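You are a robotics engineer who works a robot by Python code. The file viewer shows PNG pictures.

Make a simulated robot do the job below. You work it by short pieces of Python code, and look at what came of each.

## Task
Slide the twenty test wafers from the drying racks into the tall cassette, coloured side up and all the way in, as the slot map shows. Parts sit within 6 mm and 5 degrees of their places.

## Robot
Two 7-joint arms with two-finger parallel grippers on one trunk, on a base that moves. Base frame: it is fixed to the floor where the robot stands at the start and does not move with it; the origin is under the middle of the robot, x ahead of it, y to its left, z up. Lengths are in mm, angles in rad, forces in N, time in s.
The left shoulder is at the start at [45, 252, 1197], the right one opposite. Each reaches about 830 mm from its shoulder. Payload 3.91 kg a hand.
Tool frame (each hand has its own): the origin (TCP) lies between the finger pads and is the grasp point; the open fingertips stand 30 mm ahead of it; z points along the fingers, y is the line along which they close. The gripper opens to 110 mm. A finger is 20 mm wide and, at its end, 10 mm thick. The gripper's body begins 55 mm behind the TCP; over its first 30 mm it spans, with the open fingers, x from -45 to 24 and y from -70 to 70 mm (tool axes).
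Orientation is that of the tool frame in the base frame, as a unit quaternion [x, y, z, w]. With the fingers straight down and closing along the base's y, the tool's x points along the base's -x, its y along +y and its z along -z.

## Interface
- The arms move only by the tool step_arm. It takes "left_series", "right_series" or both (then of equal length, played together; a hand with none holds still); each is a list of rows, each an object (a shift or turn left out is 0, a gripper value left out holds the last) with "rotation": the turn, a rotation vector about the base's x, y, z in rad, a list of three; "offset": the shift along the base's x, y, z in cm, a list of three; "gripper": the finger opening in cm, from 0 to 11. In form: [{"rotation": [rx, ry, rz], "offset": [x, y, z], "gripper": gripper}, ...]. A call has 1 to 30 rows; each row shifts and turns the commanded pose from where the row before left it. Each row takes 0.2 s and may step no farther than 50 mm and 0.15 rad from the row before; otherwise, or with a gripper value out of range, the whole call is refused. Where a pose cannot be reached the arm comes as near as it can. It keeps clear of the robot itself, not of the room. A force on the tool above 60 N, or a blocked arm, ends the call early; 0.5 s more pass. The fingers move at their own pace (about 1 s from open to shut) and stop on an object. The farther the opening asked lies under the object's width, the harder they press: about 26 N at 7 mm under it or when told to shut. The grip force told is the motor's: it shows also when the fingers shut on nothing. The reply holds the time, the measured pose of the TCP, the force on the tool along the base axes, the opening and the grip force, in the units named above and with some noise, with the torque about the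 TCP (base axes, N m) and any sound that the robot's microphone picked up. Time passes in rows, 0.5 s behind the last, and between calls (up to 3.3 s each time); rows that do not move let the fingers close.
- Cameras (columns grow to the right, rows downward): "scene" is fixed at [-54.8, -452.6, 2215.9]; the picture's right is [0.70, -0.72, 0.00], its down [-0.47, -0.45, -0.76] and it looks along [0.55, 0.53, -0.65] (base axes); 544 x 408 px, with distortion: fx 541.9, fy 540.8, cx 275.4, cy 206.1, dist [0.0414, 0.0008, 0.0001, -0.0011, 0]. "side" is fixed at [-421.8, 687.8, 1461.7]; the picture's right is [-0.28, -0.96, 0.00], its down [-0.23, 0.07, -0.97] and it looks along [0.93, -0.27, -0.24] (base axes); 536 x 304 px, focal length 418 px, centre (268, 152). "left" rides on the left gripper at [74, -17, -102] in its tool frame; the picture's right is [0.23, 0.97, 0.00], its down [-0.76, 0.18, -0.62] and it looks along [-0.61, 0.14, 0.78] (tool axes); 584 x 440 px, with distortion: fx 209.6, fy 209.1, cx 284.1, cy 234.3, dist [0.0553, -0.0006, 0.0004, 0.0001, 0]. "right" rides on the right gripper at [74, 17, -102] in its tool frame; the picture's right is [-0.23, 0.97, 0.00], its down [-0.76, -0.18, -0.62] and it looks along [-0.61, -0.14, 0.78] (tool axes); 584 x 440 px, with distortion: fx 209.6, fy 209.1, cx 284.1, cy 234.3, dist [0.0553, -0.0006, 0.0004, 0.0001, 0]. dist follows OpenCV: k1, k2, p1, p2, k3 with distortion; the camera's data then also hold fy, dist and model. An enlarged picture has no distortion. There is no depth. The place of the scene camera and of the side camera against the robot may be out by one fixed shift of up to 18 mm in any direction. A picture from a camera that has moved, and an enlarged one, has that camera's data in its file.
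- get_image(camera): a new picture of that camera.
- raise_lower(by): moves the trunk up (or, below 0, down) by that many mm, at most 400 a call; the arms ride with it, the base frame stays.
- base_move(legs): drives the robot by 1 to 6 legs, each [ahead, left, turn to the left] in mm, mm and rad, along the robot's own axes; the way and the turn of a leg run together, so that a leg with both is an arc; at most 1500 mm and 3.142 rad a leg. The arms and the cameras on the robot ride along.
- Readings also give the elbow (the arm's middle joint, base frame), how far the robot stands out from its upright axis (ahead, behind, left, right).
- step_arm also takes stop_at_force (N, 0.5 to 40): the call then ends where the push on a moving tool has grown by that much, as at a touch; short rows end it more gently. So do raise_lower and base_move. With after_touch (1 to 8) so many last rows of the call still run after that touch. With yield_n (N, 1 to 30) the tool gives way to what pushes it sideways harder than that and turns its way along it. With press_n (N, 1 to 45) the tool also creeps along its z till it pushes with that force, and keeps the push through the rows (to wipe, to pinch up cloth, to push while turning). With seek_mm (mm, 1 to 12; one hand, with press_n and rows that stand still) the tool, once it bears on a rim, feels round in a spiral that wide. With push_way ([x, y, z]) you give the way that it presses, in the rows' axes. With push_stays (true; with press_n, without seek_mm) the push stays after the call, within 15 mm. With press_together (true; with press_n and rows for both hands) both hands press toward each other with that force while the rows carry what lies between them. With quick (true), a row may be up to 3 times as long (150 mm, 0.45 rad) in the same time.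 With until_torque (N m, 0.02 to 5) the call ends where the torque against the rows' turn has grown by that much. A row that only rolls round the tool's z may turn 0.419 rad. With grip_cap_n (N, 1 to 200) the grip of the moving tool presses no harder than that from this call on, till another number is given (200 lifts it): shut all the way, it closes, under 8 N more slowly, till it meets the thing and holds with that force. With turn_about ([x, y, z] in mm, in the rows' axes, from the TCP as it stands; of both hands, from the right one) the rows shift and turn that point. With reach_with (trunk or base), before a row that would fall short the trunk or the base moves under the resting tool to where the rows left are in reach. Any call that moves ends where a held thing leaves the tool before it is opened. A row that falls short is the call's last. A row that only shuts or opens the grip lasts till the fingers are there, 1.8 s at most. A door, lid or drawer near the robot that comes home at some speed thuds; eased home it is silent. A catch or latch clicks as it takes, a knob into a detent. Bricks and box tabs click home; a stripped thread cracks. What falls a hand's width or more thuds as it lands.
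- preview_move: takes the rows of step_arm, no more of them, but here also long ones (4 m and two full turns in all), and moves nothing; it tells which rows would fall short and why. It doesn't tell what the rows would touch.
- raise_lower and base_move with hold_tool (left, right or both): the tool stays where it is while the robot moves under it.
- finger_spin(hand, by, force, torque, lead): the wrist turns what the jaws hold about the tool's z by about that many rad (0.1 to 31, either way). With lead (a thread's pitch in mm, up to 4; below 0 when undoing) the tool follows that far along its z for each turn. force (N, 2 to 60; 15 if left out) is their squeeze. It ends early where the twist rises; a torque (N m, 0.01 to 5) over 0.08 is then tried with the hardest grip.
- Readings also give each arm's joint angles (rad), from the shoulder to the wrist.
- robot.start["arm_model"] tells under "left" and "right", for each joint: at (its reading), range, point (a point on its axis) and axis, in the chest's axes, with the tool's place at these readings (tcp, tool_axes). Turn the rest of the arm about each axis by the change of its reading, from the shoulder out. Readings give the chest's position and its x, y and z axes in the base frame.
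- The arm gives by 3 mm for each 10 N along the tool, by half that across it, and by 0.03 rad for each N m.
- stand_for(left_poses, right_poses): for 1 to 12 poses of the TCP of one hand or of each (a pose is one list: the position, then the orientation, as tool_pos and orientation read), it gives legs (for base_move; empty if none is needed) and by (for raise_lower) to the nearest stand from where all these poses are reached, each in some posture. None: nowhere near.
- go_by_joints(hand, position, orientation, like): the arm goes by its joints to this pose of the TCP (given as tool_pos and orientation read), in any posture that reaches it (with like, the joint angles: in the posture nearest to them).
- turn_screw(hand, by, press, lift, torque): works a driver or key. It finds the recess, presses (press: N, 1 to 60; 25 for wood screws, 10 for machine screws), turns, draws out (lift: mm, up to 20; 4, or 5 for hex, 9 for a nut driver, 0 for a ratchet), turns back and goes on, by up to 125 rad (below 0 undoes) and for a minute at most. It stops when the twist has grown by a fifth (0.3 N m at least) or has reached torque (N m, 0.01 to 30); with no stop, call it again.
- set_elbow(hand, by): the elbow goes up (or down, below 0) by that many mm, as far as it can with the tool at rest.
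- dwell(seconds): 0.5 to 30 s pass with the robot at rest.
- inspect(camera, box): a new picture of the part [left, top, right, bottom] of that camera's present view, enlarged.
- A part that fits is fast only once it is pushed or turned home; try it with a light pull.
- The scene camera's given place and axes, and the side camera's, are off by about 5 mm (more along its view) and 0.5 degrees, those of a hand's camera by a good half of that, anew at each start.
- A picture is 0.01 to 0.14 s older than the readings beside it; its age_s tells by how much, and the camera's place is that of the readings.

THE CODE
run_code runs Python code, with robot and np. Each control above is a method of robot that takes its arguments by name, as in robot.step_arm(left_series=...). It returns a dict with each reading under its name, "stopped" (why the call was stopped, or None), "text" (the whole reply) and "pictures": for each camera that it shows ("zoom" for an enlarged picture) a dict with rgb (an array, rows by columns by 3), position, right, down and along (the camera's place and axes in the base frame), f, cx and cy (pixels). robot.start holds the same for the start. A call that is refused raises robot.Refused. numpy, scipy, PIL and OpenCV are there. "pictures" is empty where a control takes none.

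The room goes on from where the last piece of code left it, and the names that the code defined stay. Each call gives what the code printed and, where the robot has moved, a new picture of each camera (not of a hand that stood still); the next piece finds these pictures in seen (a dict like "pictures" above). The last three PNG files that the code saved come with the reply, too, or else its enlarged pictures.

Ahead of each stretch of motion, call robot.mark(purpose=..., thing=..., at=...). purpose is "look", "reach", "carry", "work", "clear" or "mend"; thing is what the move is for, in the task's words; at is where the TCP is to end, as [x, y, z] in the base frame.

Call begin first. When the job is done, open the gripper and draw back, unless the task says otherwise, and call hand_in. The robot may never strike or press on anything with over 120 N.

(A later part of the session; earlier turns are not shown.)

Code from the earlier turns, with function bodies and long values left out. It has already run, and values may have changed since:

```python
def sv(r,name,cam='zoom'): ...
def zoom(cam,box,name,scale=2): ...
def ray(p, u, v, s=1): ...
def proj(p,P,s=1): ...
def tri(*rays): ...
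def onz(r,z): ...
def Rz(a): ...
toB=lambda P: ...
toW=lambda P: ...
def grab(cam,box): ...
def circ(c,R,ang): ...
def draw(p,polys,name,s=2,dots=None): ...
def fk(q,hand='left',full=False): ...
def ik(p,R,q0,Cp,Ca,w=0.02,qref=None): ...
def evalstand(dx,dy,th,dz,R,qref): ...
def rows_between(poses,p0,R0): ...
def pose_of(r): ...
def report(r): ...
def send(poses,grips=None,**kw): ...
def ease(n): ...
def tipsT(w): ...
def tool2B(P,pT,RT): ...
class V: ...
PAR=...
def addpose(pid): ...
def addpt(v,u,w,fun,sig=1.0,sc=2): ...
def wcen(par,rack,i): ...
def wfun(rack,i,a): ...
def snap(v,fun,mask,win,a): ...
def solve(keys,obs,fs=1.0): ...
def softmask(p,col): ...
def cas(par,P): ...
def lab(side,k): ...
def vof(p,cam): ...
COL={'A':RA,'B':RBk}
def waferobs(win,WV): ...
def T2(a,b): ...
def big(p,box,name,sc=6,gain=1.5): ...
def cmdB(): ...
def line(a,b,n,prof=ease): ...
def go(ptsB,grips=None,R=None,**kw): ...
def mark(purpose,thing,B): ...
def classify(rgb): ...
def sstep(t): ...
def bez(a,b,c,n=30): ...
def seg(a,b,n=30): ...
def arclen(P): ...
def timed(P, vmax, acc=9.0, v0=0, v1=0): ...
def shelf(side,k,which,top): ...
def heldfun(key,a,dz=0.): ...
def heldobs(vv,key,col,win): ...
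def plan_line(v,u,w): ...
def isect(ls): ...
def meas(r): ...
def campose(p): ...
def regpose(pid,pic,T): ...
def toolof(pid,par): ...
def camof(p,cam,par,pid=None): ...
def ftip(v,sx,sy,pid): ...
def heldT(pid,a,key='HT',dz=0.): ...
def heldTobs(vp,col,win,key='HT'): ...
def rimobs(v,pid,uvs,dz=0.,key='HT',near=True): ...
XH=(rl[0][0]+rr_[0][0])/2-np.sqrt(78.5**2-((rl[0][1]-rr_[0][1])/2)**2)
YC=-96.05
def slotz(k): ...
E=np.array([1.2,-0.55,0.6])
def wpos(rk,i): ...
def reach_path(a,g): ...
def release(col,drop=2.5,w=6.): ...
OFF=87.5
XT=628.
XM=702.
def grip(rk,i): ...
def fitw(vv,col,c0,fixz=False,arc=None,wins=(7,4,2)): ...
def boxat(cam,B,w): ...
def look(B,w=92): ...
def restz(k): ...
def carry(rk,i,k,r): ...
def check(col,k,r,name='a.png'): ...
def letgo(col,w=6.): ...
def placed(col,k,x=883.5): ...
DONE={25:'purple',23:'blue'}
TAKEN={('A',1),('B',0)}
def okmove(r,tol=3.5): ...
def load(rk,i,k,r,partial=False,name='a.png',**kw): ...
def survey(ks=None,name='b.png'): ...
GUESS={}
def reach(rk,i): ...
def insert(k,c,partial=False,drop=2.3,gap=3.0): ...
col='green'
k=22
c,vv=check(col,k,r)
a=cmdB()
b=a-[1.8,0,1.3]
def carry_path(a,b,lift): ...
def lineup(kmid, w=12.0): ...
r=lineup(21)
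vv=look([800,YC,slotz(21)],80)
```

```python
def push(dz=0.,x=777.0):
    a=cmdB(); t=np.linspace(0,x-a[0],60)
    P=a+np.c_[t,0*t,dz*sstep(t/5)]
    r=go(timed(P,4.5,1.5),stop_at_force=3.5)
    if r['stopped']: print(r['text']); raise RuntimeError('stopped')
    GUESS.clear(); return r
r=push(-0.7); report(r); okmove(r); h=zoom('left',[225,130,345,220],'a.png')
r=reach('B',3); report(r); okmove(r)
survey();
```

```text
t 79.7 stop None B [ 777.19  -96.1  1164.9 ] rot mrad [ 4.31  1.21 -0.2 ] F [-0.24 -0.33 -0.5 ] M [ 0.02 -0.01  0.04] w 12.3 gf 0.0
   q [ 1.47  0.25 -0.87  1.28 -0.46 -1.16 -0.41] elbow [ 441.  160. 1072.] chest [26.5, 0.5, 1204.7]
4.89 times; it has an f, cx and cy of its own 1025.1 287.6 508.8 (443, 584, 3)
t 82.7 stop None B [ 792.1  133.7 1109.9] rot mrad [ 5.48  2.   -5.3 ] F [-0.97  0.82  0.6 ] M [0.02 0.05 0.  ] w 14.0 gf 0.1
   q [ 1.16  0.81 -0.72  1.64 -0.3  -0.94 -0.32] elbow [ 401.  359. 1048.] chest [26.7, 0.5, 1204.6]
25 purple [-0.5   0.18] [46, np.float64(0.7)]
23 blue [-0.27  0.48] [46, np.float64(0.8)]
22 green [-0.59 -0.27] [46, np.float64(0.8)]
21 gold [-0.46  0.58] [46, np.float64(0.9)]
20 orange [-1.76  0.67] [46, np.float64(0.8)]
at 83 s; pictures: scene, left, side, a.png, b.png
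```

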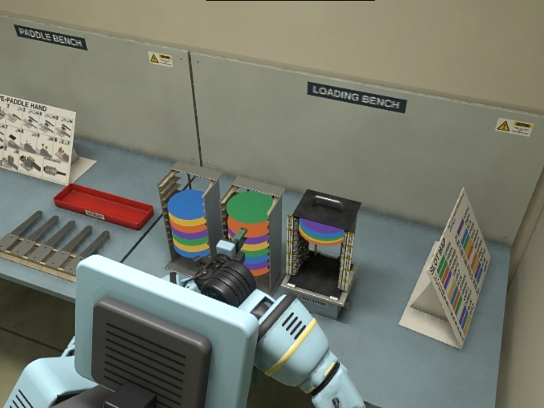

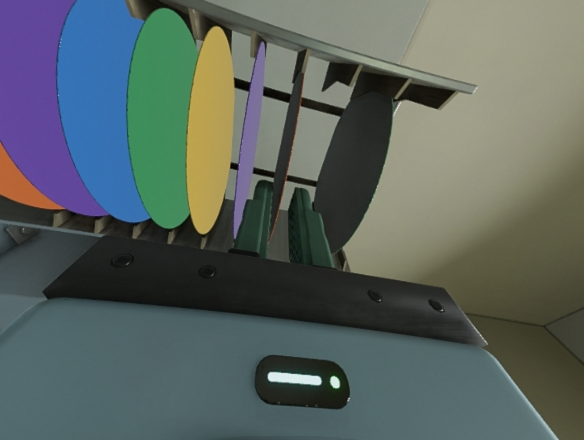

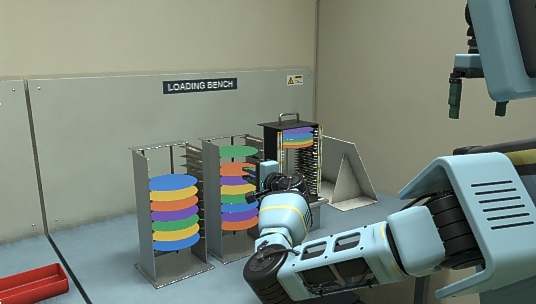

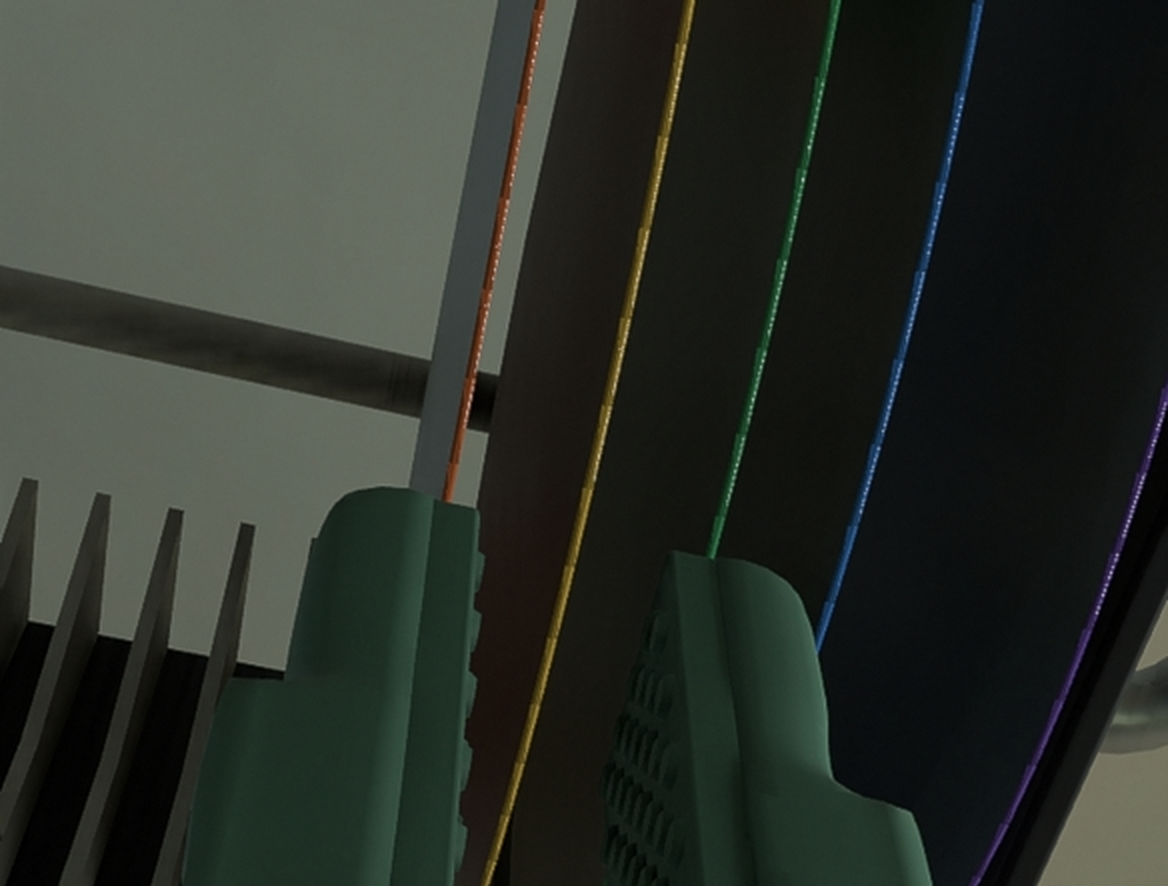

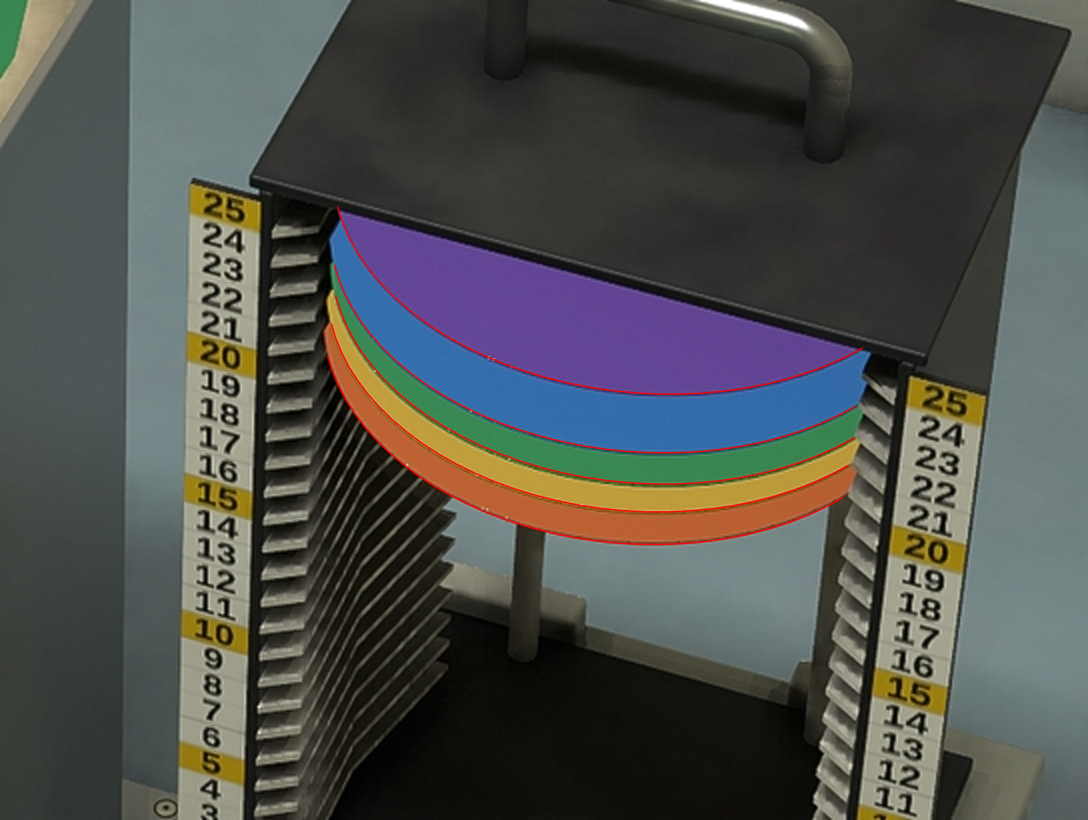

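```python
r=load('B',3,18,r,name='a.png')
r=reach('B',4); report(r)
r=load('B',4,16,r,name='c.png')
r=reach('A',4); report(r); okmove(r)
survey();
```

```text
t 87.7 stop None B [ 701.89  -96.67 1141.  ] rot mrad [ 3.93 -0.76 -2.17] F [ 0.28 -0.65  0.5 ] M [-0.    0.05 -0.01] w 0.0 gf 24.7
   q [ 1.35  0.29 -0.91  1.58 -0.51 -1.37 -0.42] elbow [ 427.  181. 1036.] chest [26.8, 0.5, 1204.4]
held [ 789.72  -97.24 1142.1 ] [57, 57, np.float64(12.2)] vs plan [ 0.22 -1.19  0.27] | off slot Y -1.19 z 0.27 read err [ 1.09 -1.17  0.11]
t 92.3 stop None B [ 795.37  -94.54 1139.7 ] rot mrad [ 2.34  1.59 -2.17] F [ 0.48  0.13 -0.3 ] M [-0.02  0.01  0.01] w 0.0 gf 24.3
   q [ 1.46  0.24 -0.88  1.18 -0.5  -1.08 -0.34] elbow [ 440.  156. 1068.] chest [26.8, 0.6, 1204.4]
t 96.2 stop None B [ 791.    134.46 1081.2 ] rot mrad [1.17 0.79 2.93] F [-0.07  0.89  0.  ] M [-0.03  0.    0.01] w 13.7 gf 0.0
   q [ 1.13  0.81 -0.74  1.61 -0.37 -0.93 -0.24] elbow [ 398.  358. 1040.] chest [26.8, 0.5, 1204.2]
t 100.8 stop None B [ 701.04  -96.12 1124.2 ] rot mrad [1.55 2.76 4.9 ] F [0.52 0.22 0.7 ] M [ 0.03  0.02 -0.04] w 0.0 gf 24.7
   q [ 1.31  0.29 -0.91  1.57 -0.55 -1.36 -0.39] elbow [ 418.  181. 1025.] chest [26.6, 0.5, 1204.8]
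held [ 790.17  -96.09 1123.04] [57, 58, np.float64(7.6)] vs plan [ 0.67 -0.04  0.22] | off slot Y -0.04 z 0.22 read err [ 0.24 -0.62  2.33]
t 105.5 stop None B [ 795.97  -96.82 1121.8 ] rot mrad [3.51 2.38 2.93] F [-0.8   0.43 -0.3 ] M [-0.01  0.05  0.  ] w 0.0 gf 25.1
   q [ 1.44  0.23 -0.9   1.15 -0.53 -1.07 -0.29] elbow [ 436.  154. 1062.] chest [26.6, 0.5, 1204.6]
t 110.3 stop None B [ 793.02  344.43 1082.2 ] rot mrad [ 2.72  3.55 -0.2 ] F [0.45 0.58 0.1 ] M [ 0.03 -0.01 -0.03] w 14.2 gf 0.0
   q [ 0.87  1.26 -0.59  1.56 -0.35 -0.55  0.09] elbow [ 325.  478. 1108.] chest [26.9, 0.5, 1204.1]
25 purple [-0.46  0.11] [46, np.float64(0.9)]
23 blue [-0.26  0.38] [46, np.float64(0.9)]
22 green [-0.6  -0.33] [46, np.float64(1.0)]
21 gold [-0.36  0.64] [46, np.float64(1.1)]
20 orange None []
18 orange [-1.42  1.47] [46, np.float64(0.9)]
16 purple [-0.9   0.04] [46, np.float64(1.1)]
at 110 s; pictures: scene, left, side, a.png, c.png, b.png
```

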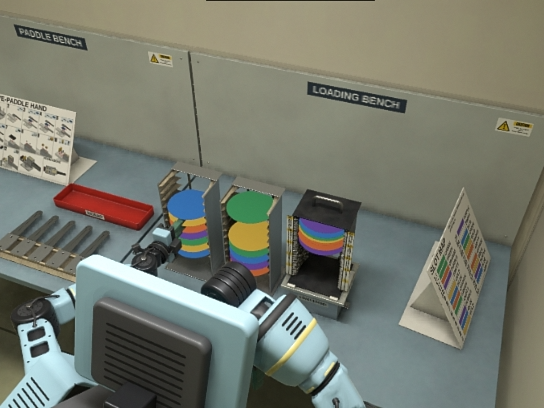

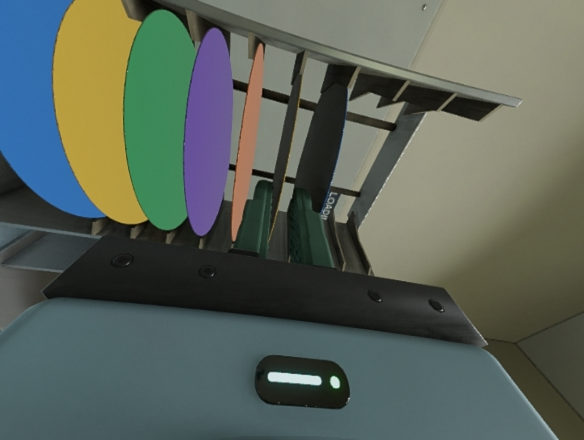

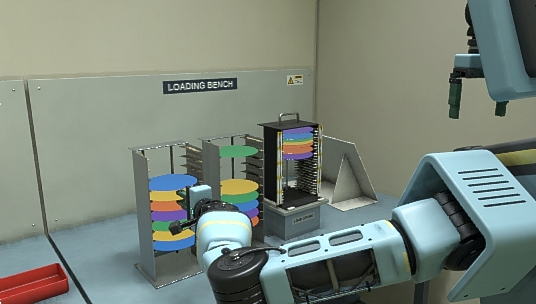

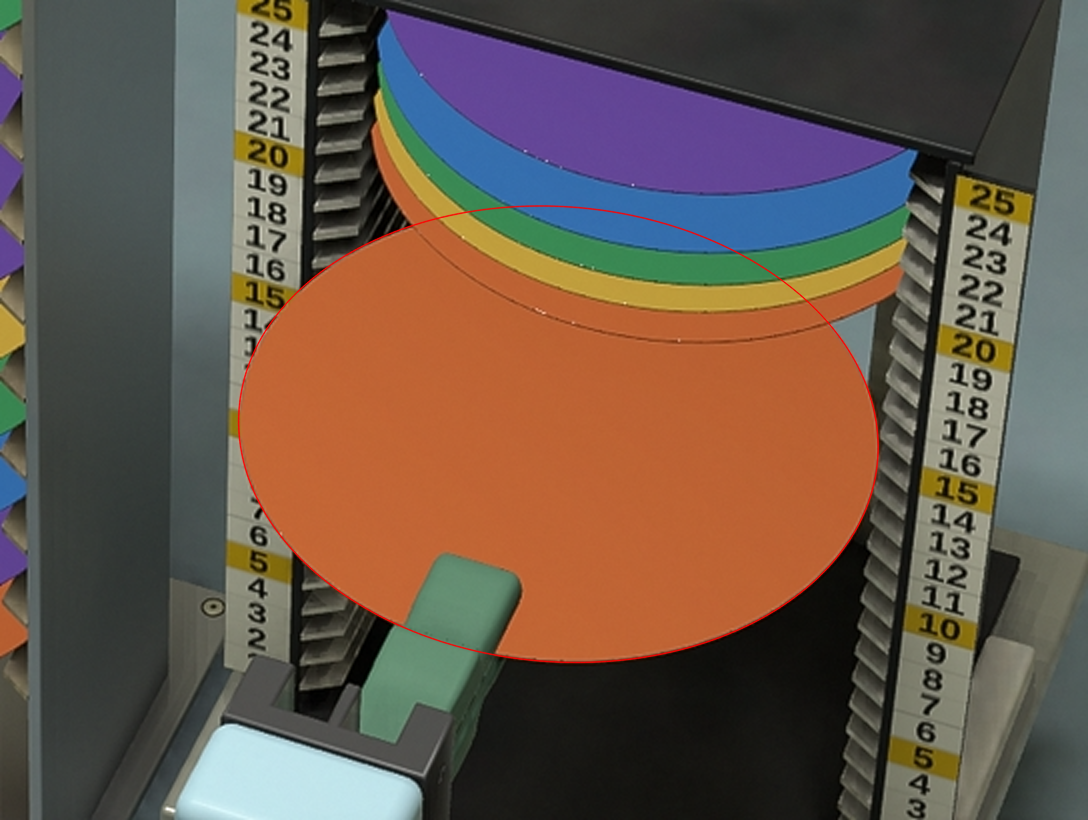

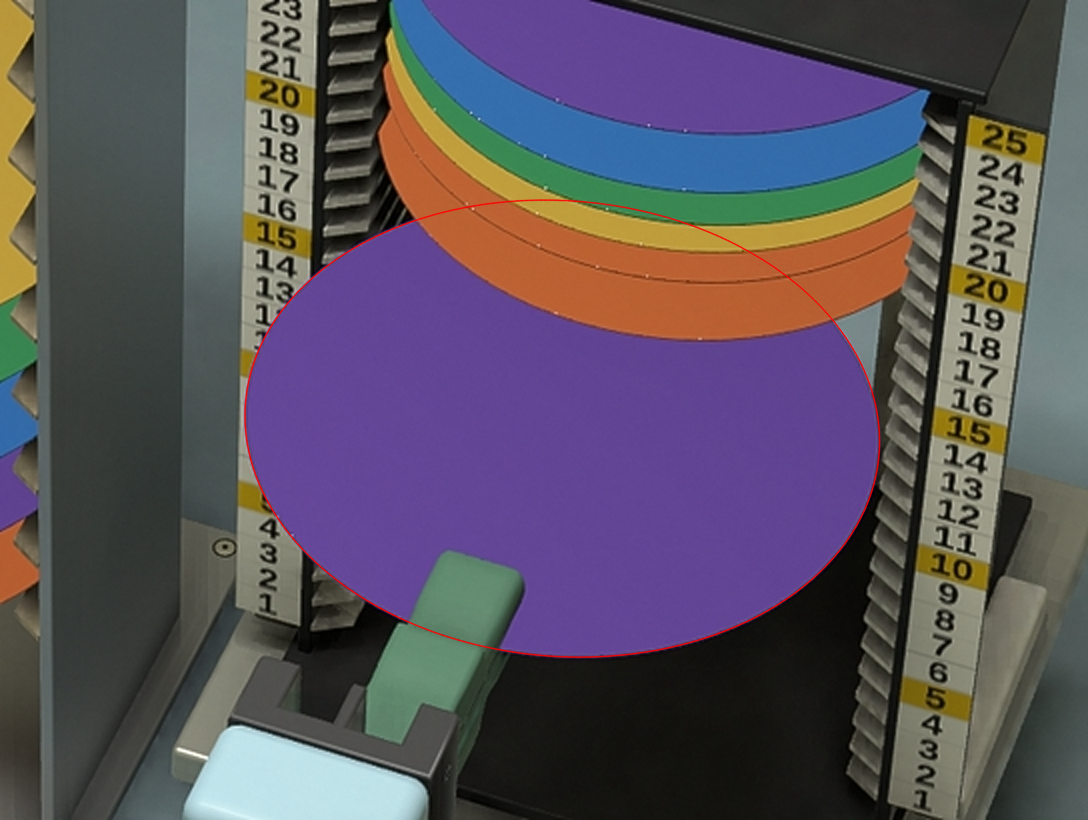

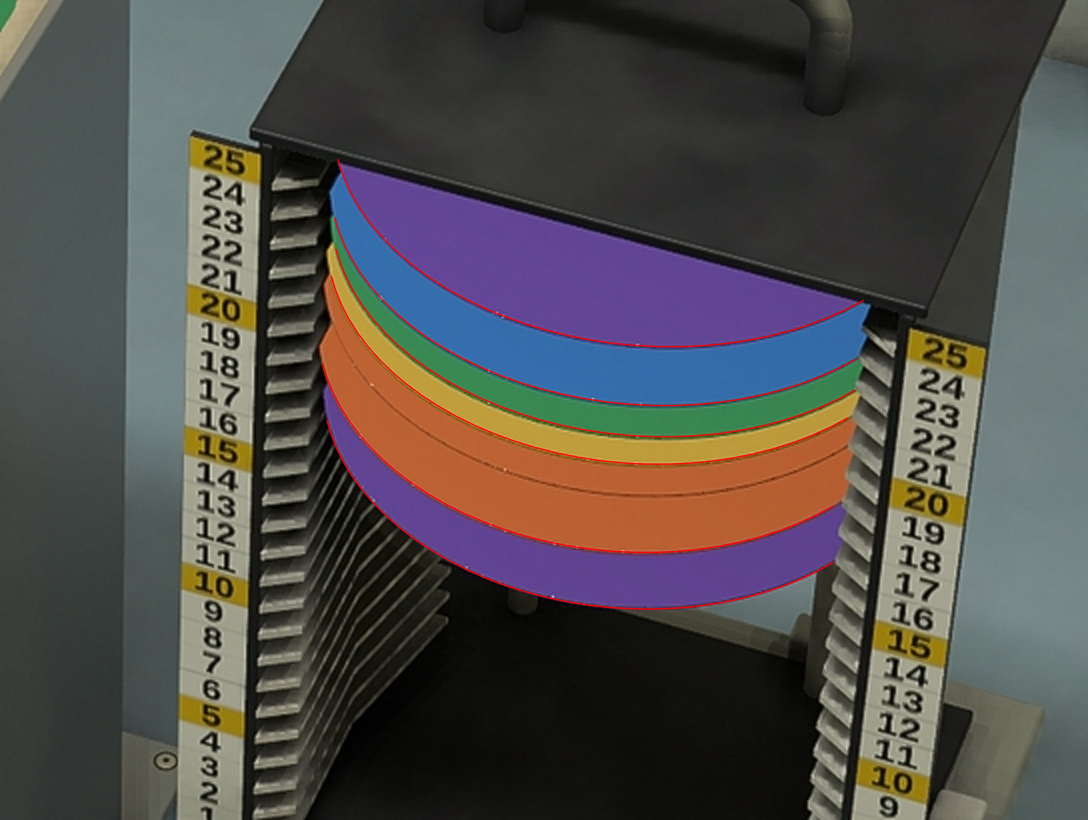

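```python
def insert(k,c,partial=False,drop=2.5,gap=2.5):
    a=cmdB(); c0=a+E+[OFF,0,.35]
    cx=c[0]*.8+c0[0]*.2
    dx=(XH-1.0-cx) if not partial else (XH-1.0-75-gap-30-E[0]-a[0])
    dy=0.65*(YC-c[1])-0.35; dz=0.6*(slotz(k)-(c[2]-.35))
    assert abs(dy)<3 and abs(dz)<2.5
    x=np.linspace(0,dx,200)
    P=a+np.c_[x,dy*sstep(x/12),dz*sstep(x/12)-drop*sstep((x-dx+16)/16)]
    W=timed(P,4.95,2.0)
    r=go(W,stop_at_force=4)
    if r['stopped']: print(r['text']); raise RuntimeError('stopped')
    return r
r=load('A',4,17,r,partial=True,name='a.png'); GUESS[17]=863.
r=reach('A',3); report(r)
r=load('A',3,15,r,partial=True,name='a.png'); GUESS[15]=863.
r=lineup(16); report(r); okmove(r)
h=zoom('left',[225,130,345,220],'b.png')
```

```text
t 115.9 stop None B [ 700.11  -95.75 1133.4 ] rot mrad [3.1  5.51 1.76] F [ 0.   0.  -0.3] M [ 0.01  0.02 -0.03] w 0.0 gf 25.2
   q [ 1.32  0.29 -0.9   1.58 -0.53 -1.36 -0.42] elbow [ 422.  178. 1029.] chest [26.7, 0.5, 1204.6]
held [ 787.    -96.31 1132.3 ] [51, 52, np.float64(14.8)] vs plan [-2.5  -0.26 -0.03] | off slot Y -0.26 z -0.03 read err [-0.69 -0.25  2.02]
t 119.8 stop None B [ 775.3   -95.45 1130.6 ] rot mrad [3.1  5.51 1.76] F [-0.32  1.1  -0.7 ] M [0.01 0.02 0.  ] w 0.0 gf 24.8
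   q [ 1.41  0.24 -0.87  1.26 -0.52 -1.14 -0.35] elbow [ 431.  158. 1054.] chest [26.7, 0.5, 1204.6]
t 124.7 stop None B [ 792.48  343.35 1110.9 ] rot mrad [ 2.34  1.59 -2.17] F [-0.13  1.02 -0.2 ] M [-0.02 -0.01  0.  ] w 14.1 gf 0.0
   q [ 0.88  1.27 -0.54  1.59 -0.22 -0.55 -0.04] elbow [ 325.  479. 1115.] chest [26.8, 0.1, 1204.2]
t 130.4 stop None B [ 701.17  -97.68 1114.  ] rot mrad [1.55 2.76 0.97] F [-0.43  0.28  0.8 ] M [ 0.03 -0.01  0.01] w 0.1 gf 24.8
   q [ 1.28  0.28 -0.89  1.56 -0.57 -1.33 -0.4 ] elbow [ 413.  178. 1019.] chest [26.1, 0.6, 1204.7]
held [ 789.19  -95.6  1113.39] [51, 51, np.float64(5.0)] vs plan [-0.31  0.45  0.08] | off slot Y 0.45 z 0.08 read err [ 0.37 -2.18  1.63]
t 134.3 stop None B [ 778.03  -97.51 1110.7 ] rot mrad [ 2.72  3.55 -0.2 ] F [-0.06 -0.95  0.5 ] M [-0.03  0.01  0.  ] w 0.1 gf 25.0
   q [ 1.38  0.23 -0.86  1.23 -0.56 -1.1  -0.33] elbow [ 427.  160. 1044.] chest [26.1, 0.6, 1204.7]
t 136.4 stop None B [ 751.9   -97.94 1118.9 ] rot mrad [ 2.72  3.55 -0.2 ] F [-0.52 -0.76 -0.5 ] M [-0.03 -0.02 -0.01] w 12.1 gf 0.1
   q [ 1.36  0.26 -0.87  1.36 -0.54 -1.2  -0.36] elbow [ 425.  168. 1039.] chest [26.2, 0.5, 1204.3]
4.89 times; it has an f, cx and cy of its own 1025.1 287.6 508.8 (443, 584, 3)
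at 136 s; pictures: scene, left, side, a.png, b.png
```

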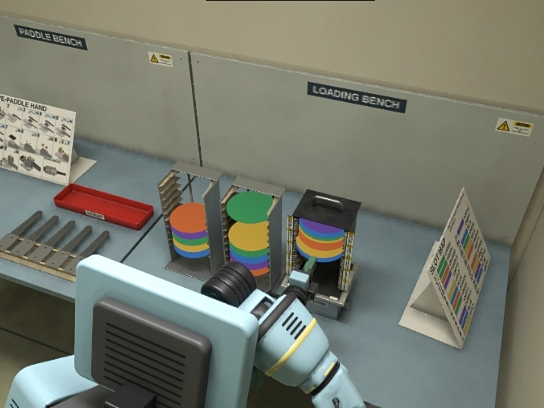

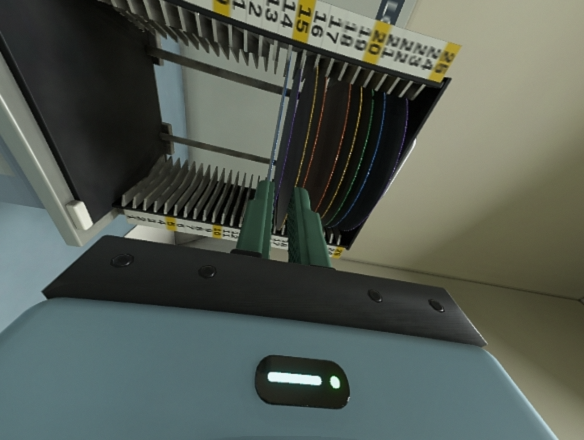

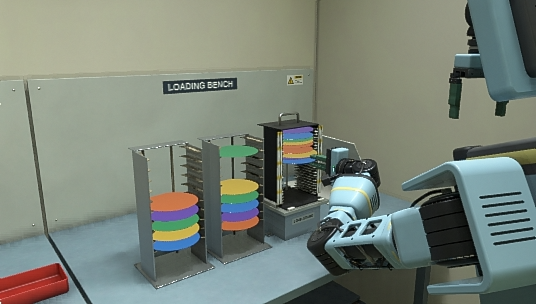

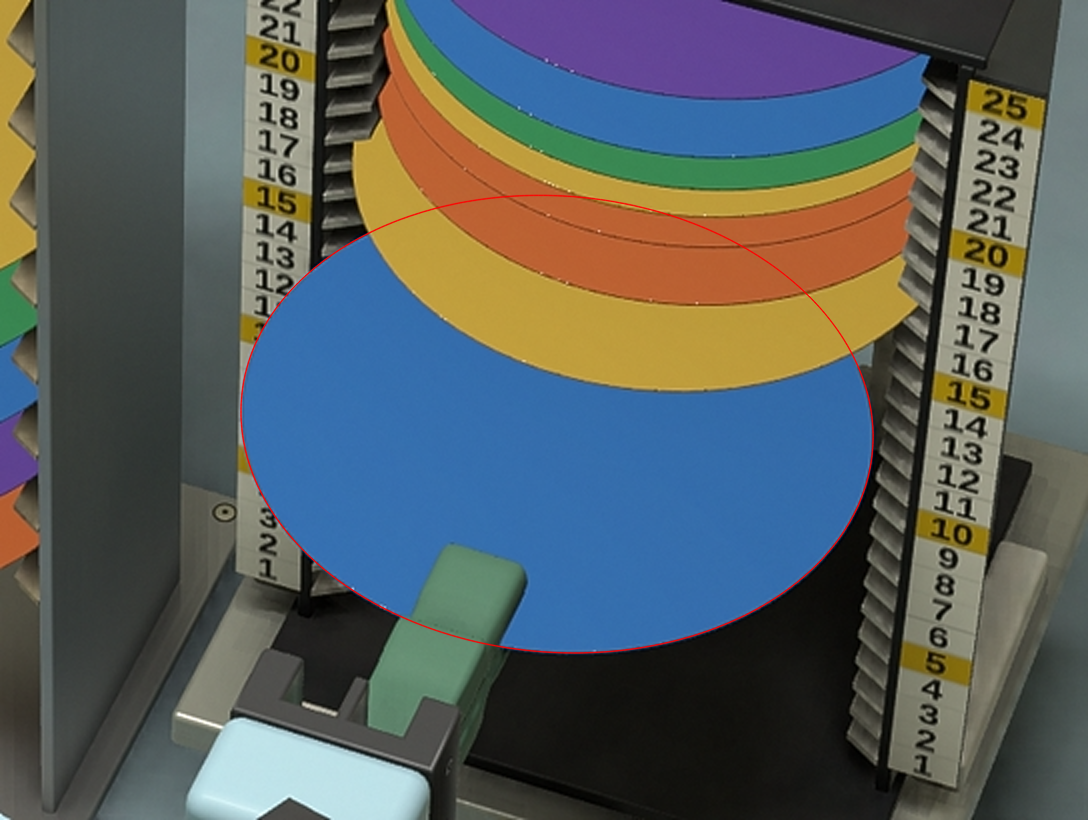

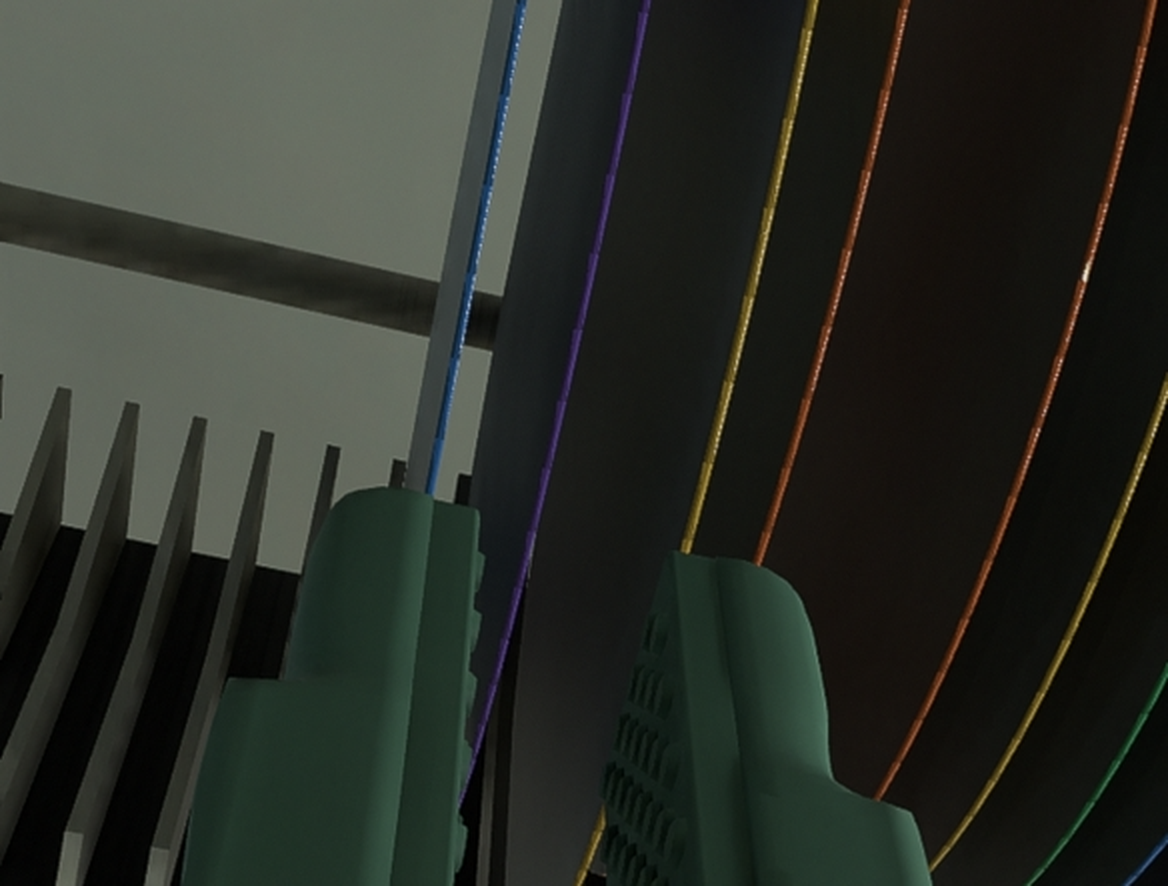

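```python
r=push(-0.5); report(r); okmove(r)
r=reach('B',1); report(r); okmove(r)
survey();
```

```text
t 138.5 stop None B [ 778.98  -97.56 1119.4 ] rot mrad [ 2.72  3.55 -0.2 ] F [-1.97 -0.61  0.3 ] M [0.02 0.   0.01] w 12.1 gf 0.1
   q [ 1.4   0.23 -0.87  1.24 -0.54 -1.11 -0.33] elbow [ 430.  156. 1048.] chest [25.8, 0.4, 1204.3]
t 141.5 stop None B [ 793.86  133.   1165.5 ] rot mrad [-0.38 -1.96 -4.13] F [0.26 0.11 0.5 ] M [0.01 0.04 0.01] w 14.0 gf 0.0
   q [ 1.24  0.8  -0.65  1.66 -0.18 -0.98 -0.48] elbow [ 413.  349. 1062.] chest [27.7, -0.2, 1202.9]
25 purple [-0.24  0.25] [46, np.float64(0.7)]
23 blue [0.02 0.53] [46, np.float64(0.8)]
22 green [-0.33 -0.19] [46, np.float64(0.8)]
21 gold [-0.15  0.67] [46, np.float64(0.8)]
20 orange None []
18 orange [-1.2   1.51] [46, np.float64(0.8)]
17 gold [0.01 0.57] [46, np.float64(0.9)]
16 purple [-0.18 -0.28] [46, np.float64(0.9)]
15 blue [-0.14  0.65] [46, np.float64(0.8)]
at 142 s; pictures: scene, left, side, b.png
```

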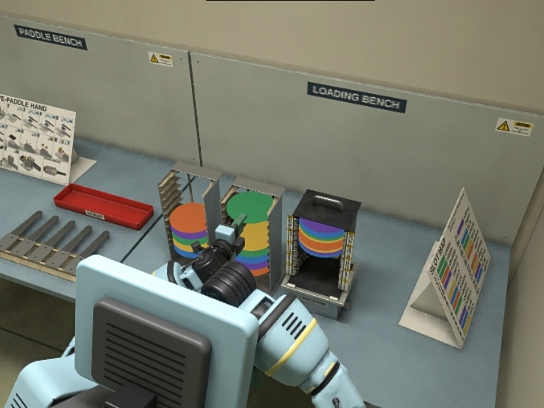

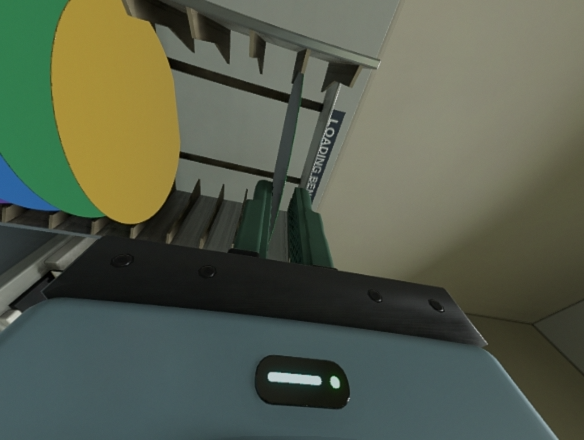

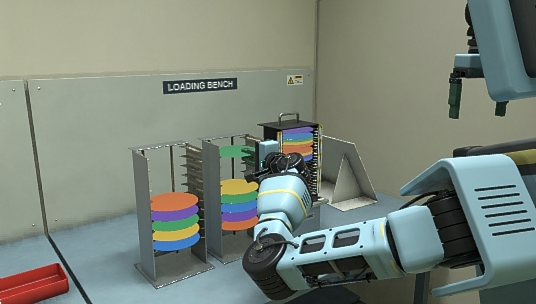

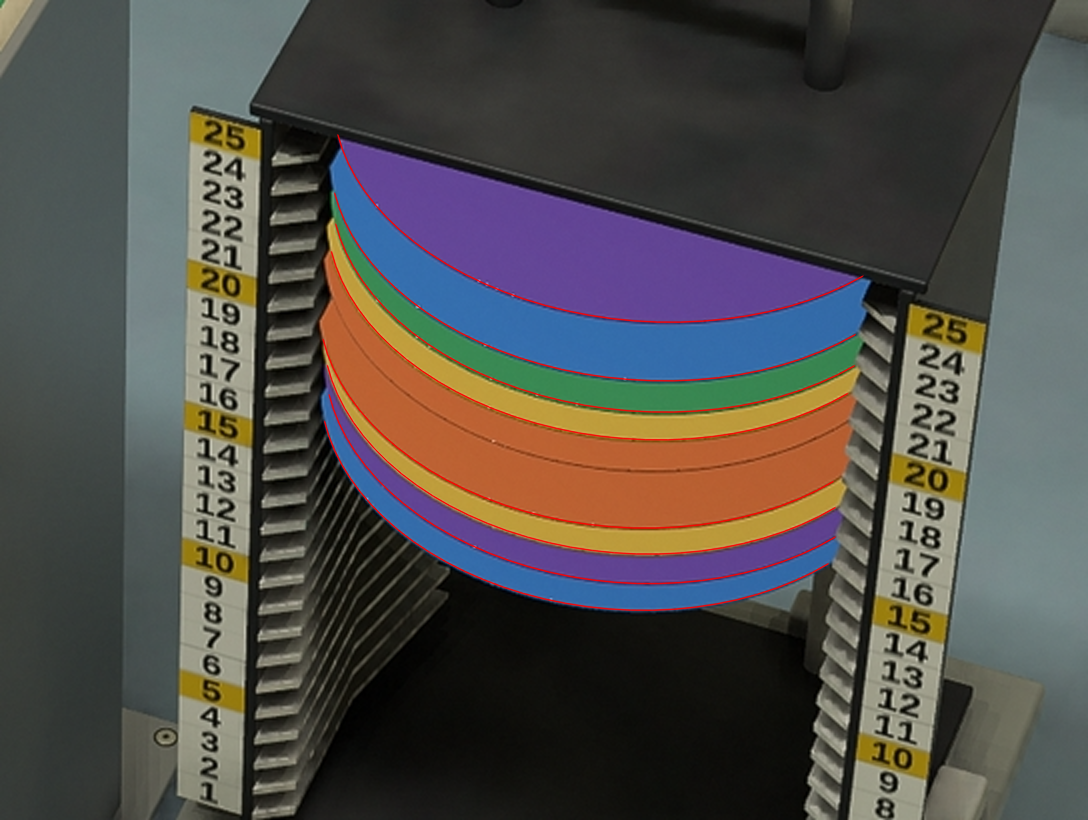

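```python
XH+=0.2
r=load('B',1,13,r,name='a.png')
r=reach('A',5); report(r)
r=load('A',5,11,r,name='a.png')
r=reach('B',6); report(r); okmove(r)
survey([13,11]);
```

```text
t 146.2 stop None B [ 704.03  -95.91 1096.6 ] rot mrad [ 1.17  0.79 -3.34] F [0.17 0.15 0.1 ] M [-0.    0.08  0.02] w 0.0 gf 24.9
   q [ 1.26  0.29 -0.92  1.55 -0.59 -1.32 -0.35] elbow [ 412.  186. 1012.] chest [27.9, -0.3, 1202.8]
held [ 788.66  -94.77 1096.01] [57, 58, np.float64(5.2)] vs plan [-0.84  1.28  1.71] | off slot Y 1.28 z 1.71 read err [ 3.23 -0.41  3.25]
t 151.1 stop None B [ 796.25  -98.01 1092.2 ] rot mrad [ 1.17  0.79 -3.34] F [ 0.17  0.15 -0.7 ] M [-0.02  0.06 -0.02] w 0.0 gf 24.6
   q [ 1.41  0.22 -0.9   1.11 -0.58 -1.03 -0.23] elbow [ 429.  151. 1049.] chest [27.6, -0.3, 1203.3]
t 156.2 stop None B [ 794.21  342.01 1053.9 ] rot mrad [-0.   -0.    1.76] F [-0.72  0.07 -0.4 ] M [-0.01  0.01 -0.05] w 14.1 gf 0.0
   q [ 0.84  1.23 -0.61  1.52 -0.47 -0.54  0.2 ] elbow [ 327.  471. 1095.] chest [27.8, -0.3, 1202.7]
t 162.0 stop None B [ 702.12  -94.5  1076.3 ] rot mrad [-0.   -0.    1.76] F [-0.54 -0.54  0.2 ] M [-0.03 -0.01 -0.02] w 0.2 gf 25.2
   q [ 1.23  0.28 -0.92  1.52 -0.63 -1.3  -0.32] elbow [ 403.  185. 1004.] chest [25.7, 0.2, 1204.2]
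held [ 788.09  -94.43 1075.4 ] [57, 59, np.float64(6.1)] vs plan [-1.41  1.62  0.11] | off slot Y 1.62 z 0.11 read err [1.32 1.   1.96]
t 166.6 stop None B [ 796.36  -98.81 1073.9 ] rot mrad [2.34 1.59 1.76] F [0.13 0.06 0.2 ] M [ 0.01  0.02 -0.02] w 0.2 gf 25.0
   q [ 1.38  0.19 -0.89  1.07 -0.64 -1.01 -0.2 ] elbow [ 423.  148. 1046.] chest [25.6, 0.2, 1204.2]
t 170.4 stop None B [ 794.44  132.01 1026.4 ] rot mrad [1.93 4.72 2.93] F [ 0.3   0.74 -0.3 ] M [0.01 0.04 0.  ] w 14.0 gf 0.1
   q [ 1.06  0.77 -0.77  1.52 -0.52 -0.87 -0.1 ] elbow [ 386.  351. 1020.] chest [25.8, 0.2, 1203.9]
13 green [-0.61 -0.71] [46, np.float64(1.2)]
11 orange [-1.41 -1.12] [46, np.float64(0.6)]
at 170 s; pictures: scene, left, side, a.png, b.png
```

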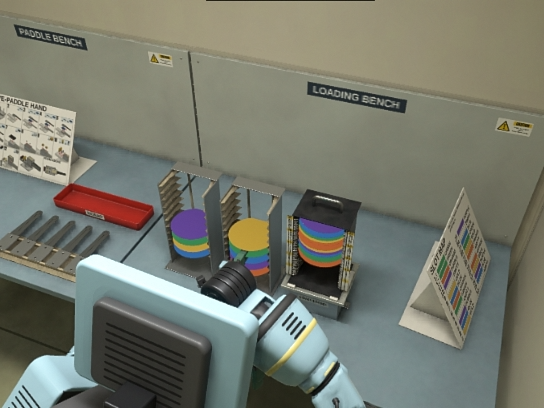

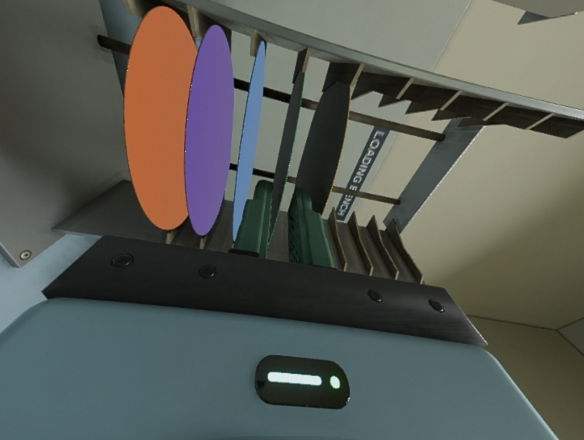

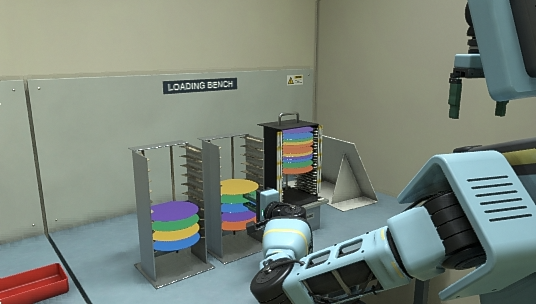

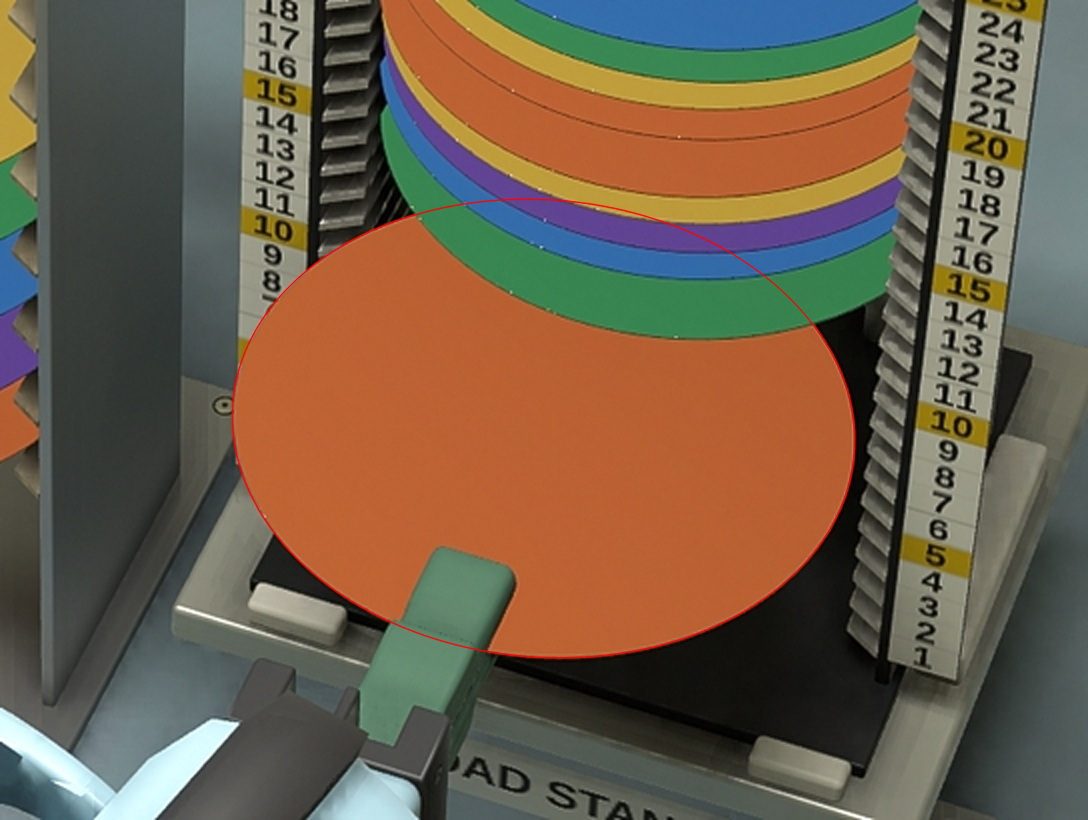

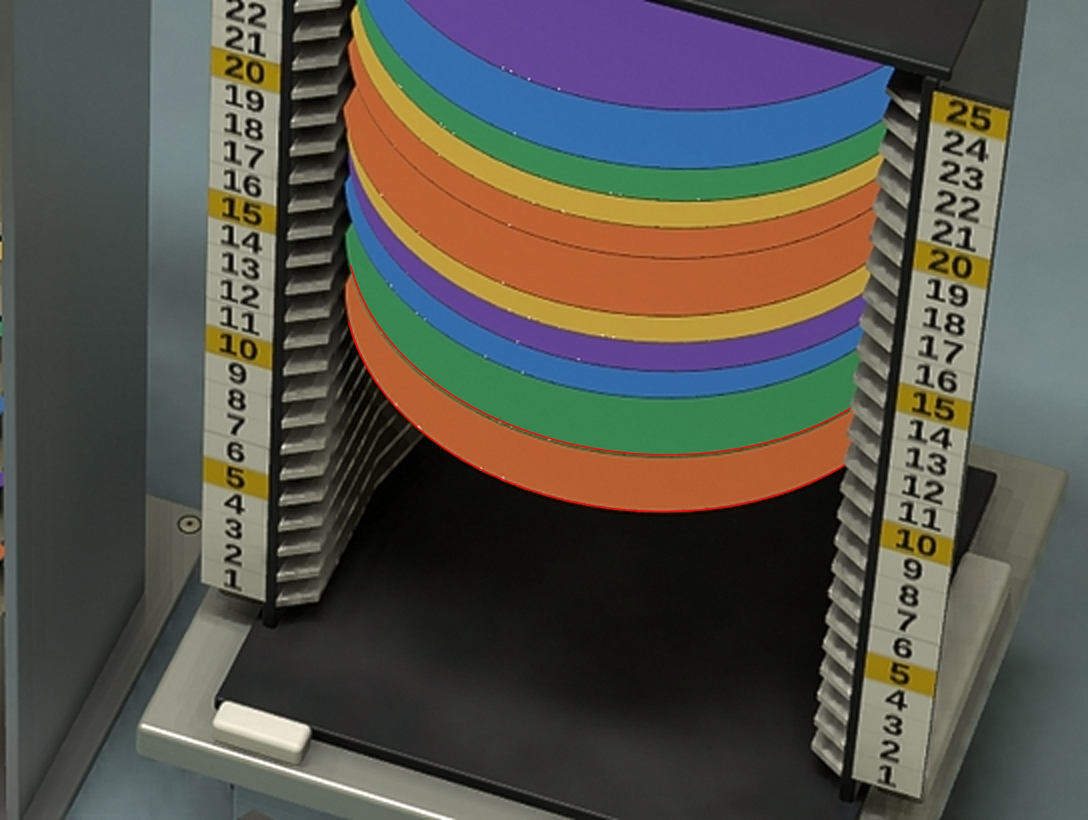

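```python
ZLOW=1.0
def carry(rk,i,k,r):
    col=COL[rk][i]; a=cmdB()
    zt=a[2]+E[2]+0.5*(meas(r)[2]-a[2]-E[2]); lift=wpos(rk,i)[2]+3.0-zt
    b=np.array([XM,YC,slotz(k)-ZLOW])-E
    P,vm=carry_path(a,b,lift); W=timed(P,vm,8)
    mark('carry',col+' wafer',[796 if (k+1 not in DONE and k-1 not in DONE) else 776,YC,slotz(k)-2.5])
    assert len(W)<=30,len(W)
    return go(W)
def insert(k,c,partial=False,drop=2.5,gap=2.5):
    a=cmdB(); c0=a+E+[OFF,0,.35+.3]
    cx=c[0]*.8+c0[0]*.2
    dx=(XH-1.2-cx) if not partial else (XH-1.0-75-gap-30-E[0]-0.4-a[0])
    dy=0.6*(YC-c[1])-0.1; cz=0.65*c[2]+0.35*c0[2]; dz=slotz(k)-(cz-.35)
    assert abs(dy)<3 and abs(dz)<3
    x=np.linspace(0,dx,200)
    P=a+np.c_[x,dy*sstep(x/12),dz*sstep(x/8)-drop*sstep((x-dx+16)/16)]
    W=timed(P,4.95,2.0)
    r=go(W,stop_at_force=4)
    if r['stopped']: print(r['text']); raise RuntimeError('stopped')
    return r
r=load('B',6,12,r,partial=True,name='a.png'); GUESS[12]=863.
r=reach('A',6); report(r)
r=load('A',6,10,r,partial=True,name='a.png'); GUESS[10]=863.
r=lineup(11); report(r); okmove(r)
h=zoom('left',[225,130,345,220],'b.png')
```

```text
t 175.3 stop None B [ 702.17  -95.17 1085.3 ] rot mrad [0.76 3.93 1.76] F [ 0.78 -0.2   0.3 ] M [-0.06 -0.01 -0.01] w 0.0 gf 24.5
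   q [ 1.23  0.27 -0.9   1.53 -0.62 -1.3  -0.35] elbow [ 404.  179. 1003.] chest [25.7, 0.1, 1204.1]
held [ 788.46  -95.39 1084.74] [56, 53, np.float64(9.5)] vs plan [-1.04  0.66  0.95] | off slot Y 0.66 z -0.05 read err [1.37 0.33 2.46]
t 179.1 stop None B [ 776.51  -97.55 1081.6 ] rot mrad [3.89 4.34 0.97] F [ 0.26  0.11 -0.4 ] M [0.03 0.01 0.01] w 0.0 gf 25.3
   q [ 1.34  0.22 -0.87  1.21 -0.62 -1.08 -0.26] elbow [ 420.  158. 1034.] chest [25.8, 0.2, 1204.0]
t 183.8 stop None B [ 793.32  343.02 1025.7 ] rot mrad [ 2.72  3.55 -0.2 ] F [-0.8  -0.11 -0.2 ] M [0.02 0.02 0.  ] w 14.0 gf 0.0
   q [ 0.77  1.16 -0.55  1.48 -0.57 -0.51  0.24] elbow [ 324.  467. 1074.] chest [25.7, 0.2, 1204.4]
t 189.5 stop None B [ 701.17  -97.68 1065.3 ] rot mrad [3.1  5.51 1.76] F [ 0.19 -0.07 -0.2 ] M [-0.    0.02  0.02] w 0.0 gf 24.6
   q [ 1.18  0.25 -0.87  1.51 -0.67 -1.26 -0.34] elbow [398. 179. 994.] chest [25.9, 0.1, 1203.8]
held [ 787.98  -96.37 1065.15] [52, 52, np.float64(4.1)] vs plan [-1.52 -0.32  0.37] | off slot Y -0.32 z -0.63 read err [ 0.37 -2.18  1.47]
t 193.4 stop None B [ 777.04  -97.01 1062.5 ] rot mrad [ 3.48  7.48 -0.2 ] F [ 0.59 -0.13 -0.5 ] M [0.01 0.02 0.01] w 0.0 gf 25.3
   q [ 1.31  0.21 -0.86  1.18 -0.66 -1.05 -0.23] elbow [ 413.  160. 1026.] chest [25.9, 0.2, 1203.7]
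t 195.7 stop None B [ 752.98  -97.4  1073.1 ] rot mrad [ 1.13  5.89 -2.54] F [0.28 0.43 0.4 ] M [-0.02  0.01  0.  ] w 12.0 gf 0.0
   q [ 1.27  0.23 -0.85  1.31 -0.64 -1.13 -0.29] elbow [ 411.  166. 1015.] chest [25.9, 0.2, 1203.7]
4.89 times; it has an f, cx and cy of its own 1025.1 287.6 508.8 (443, 584, 3)
at 196 s; pictures: scene, left, side, a.png, b.png
```

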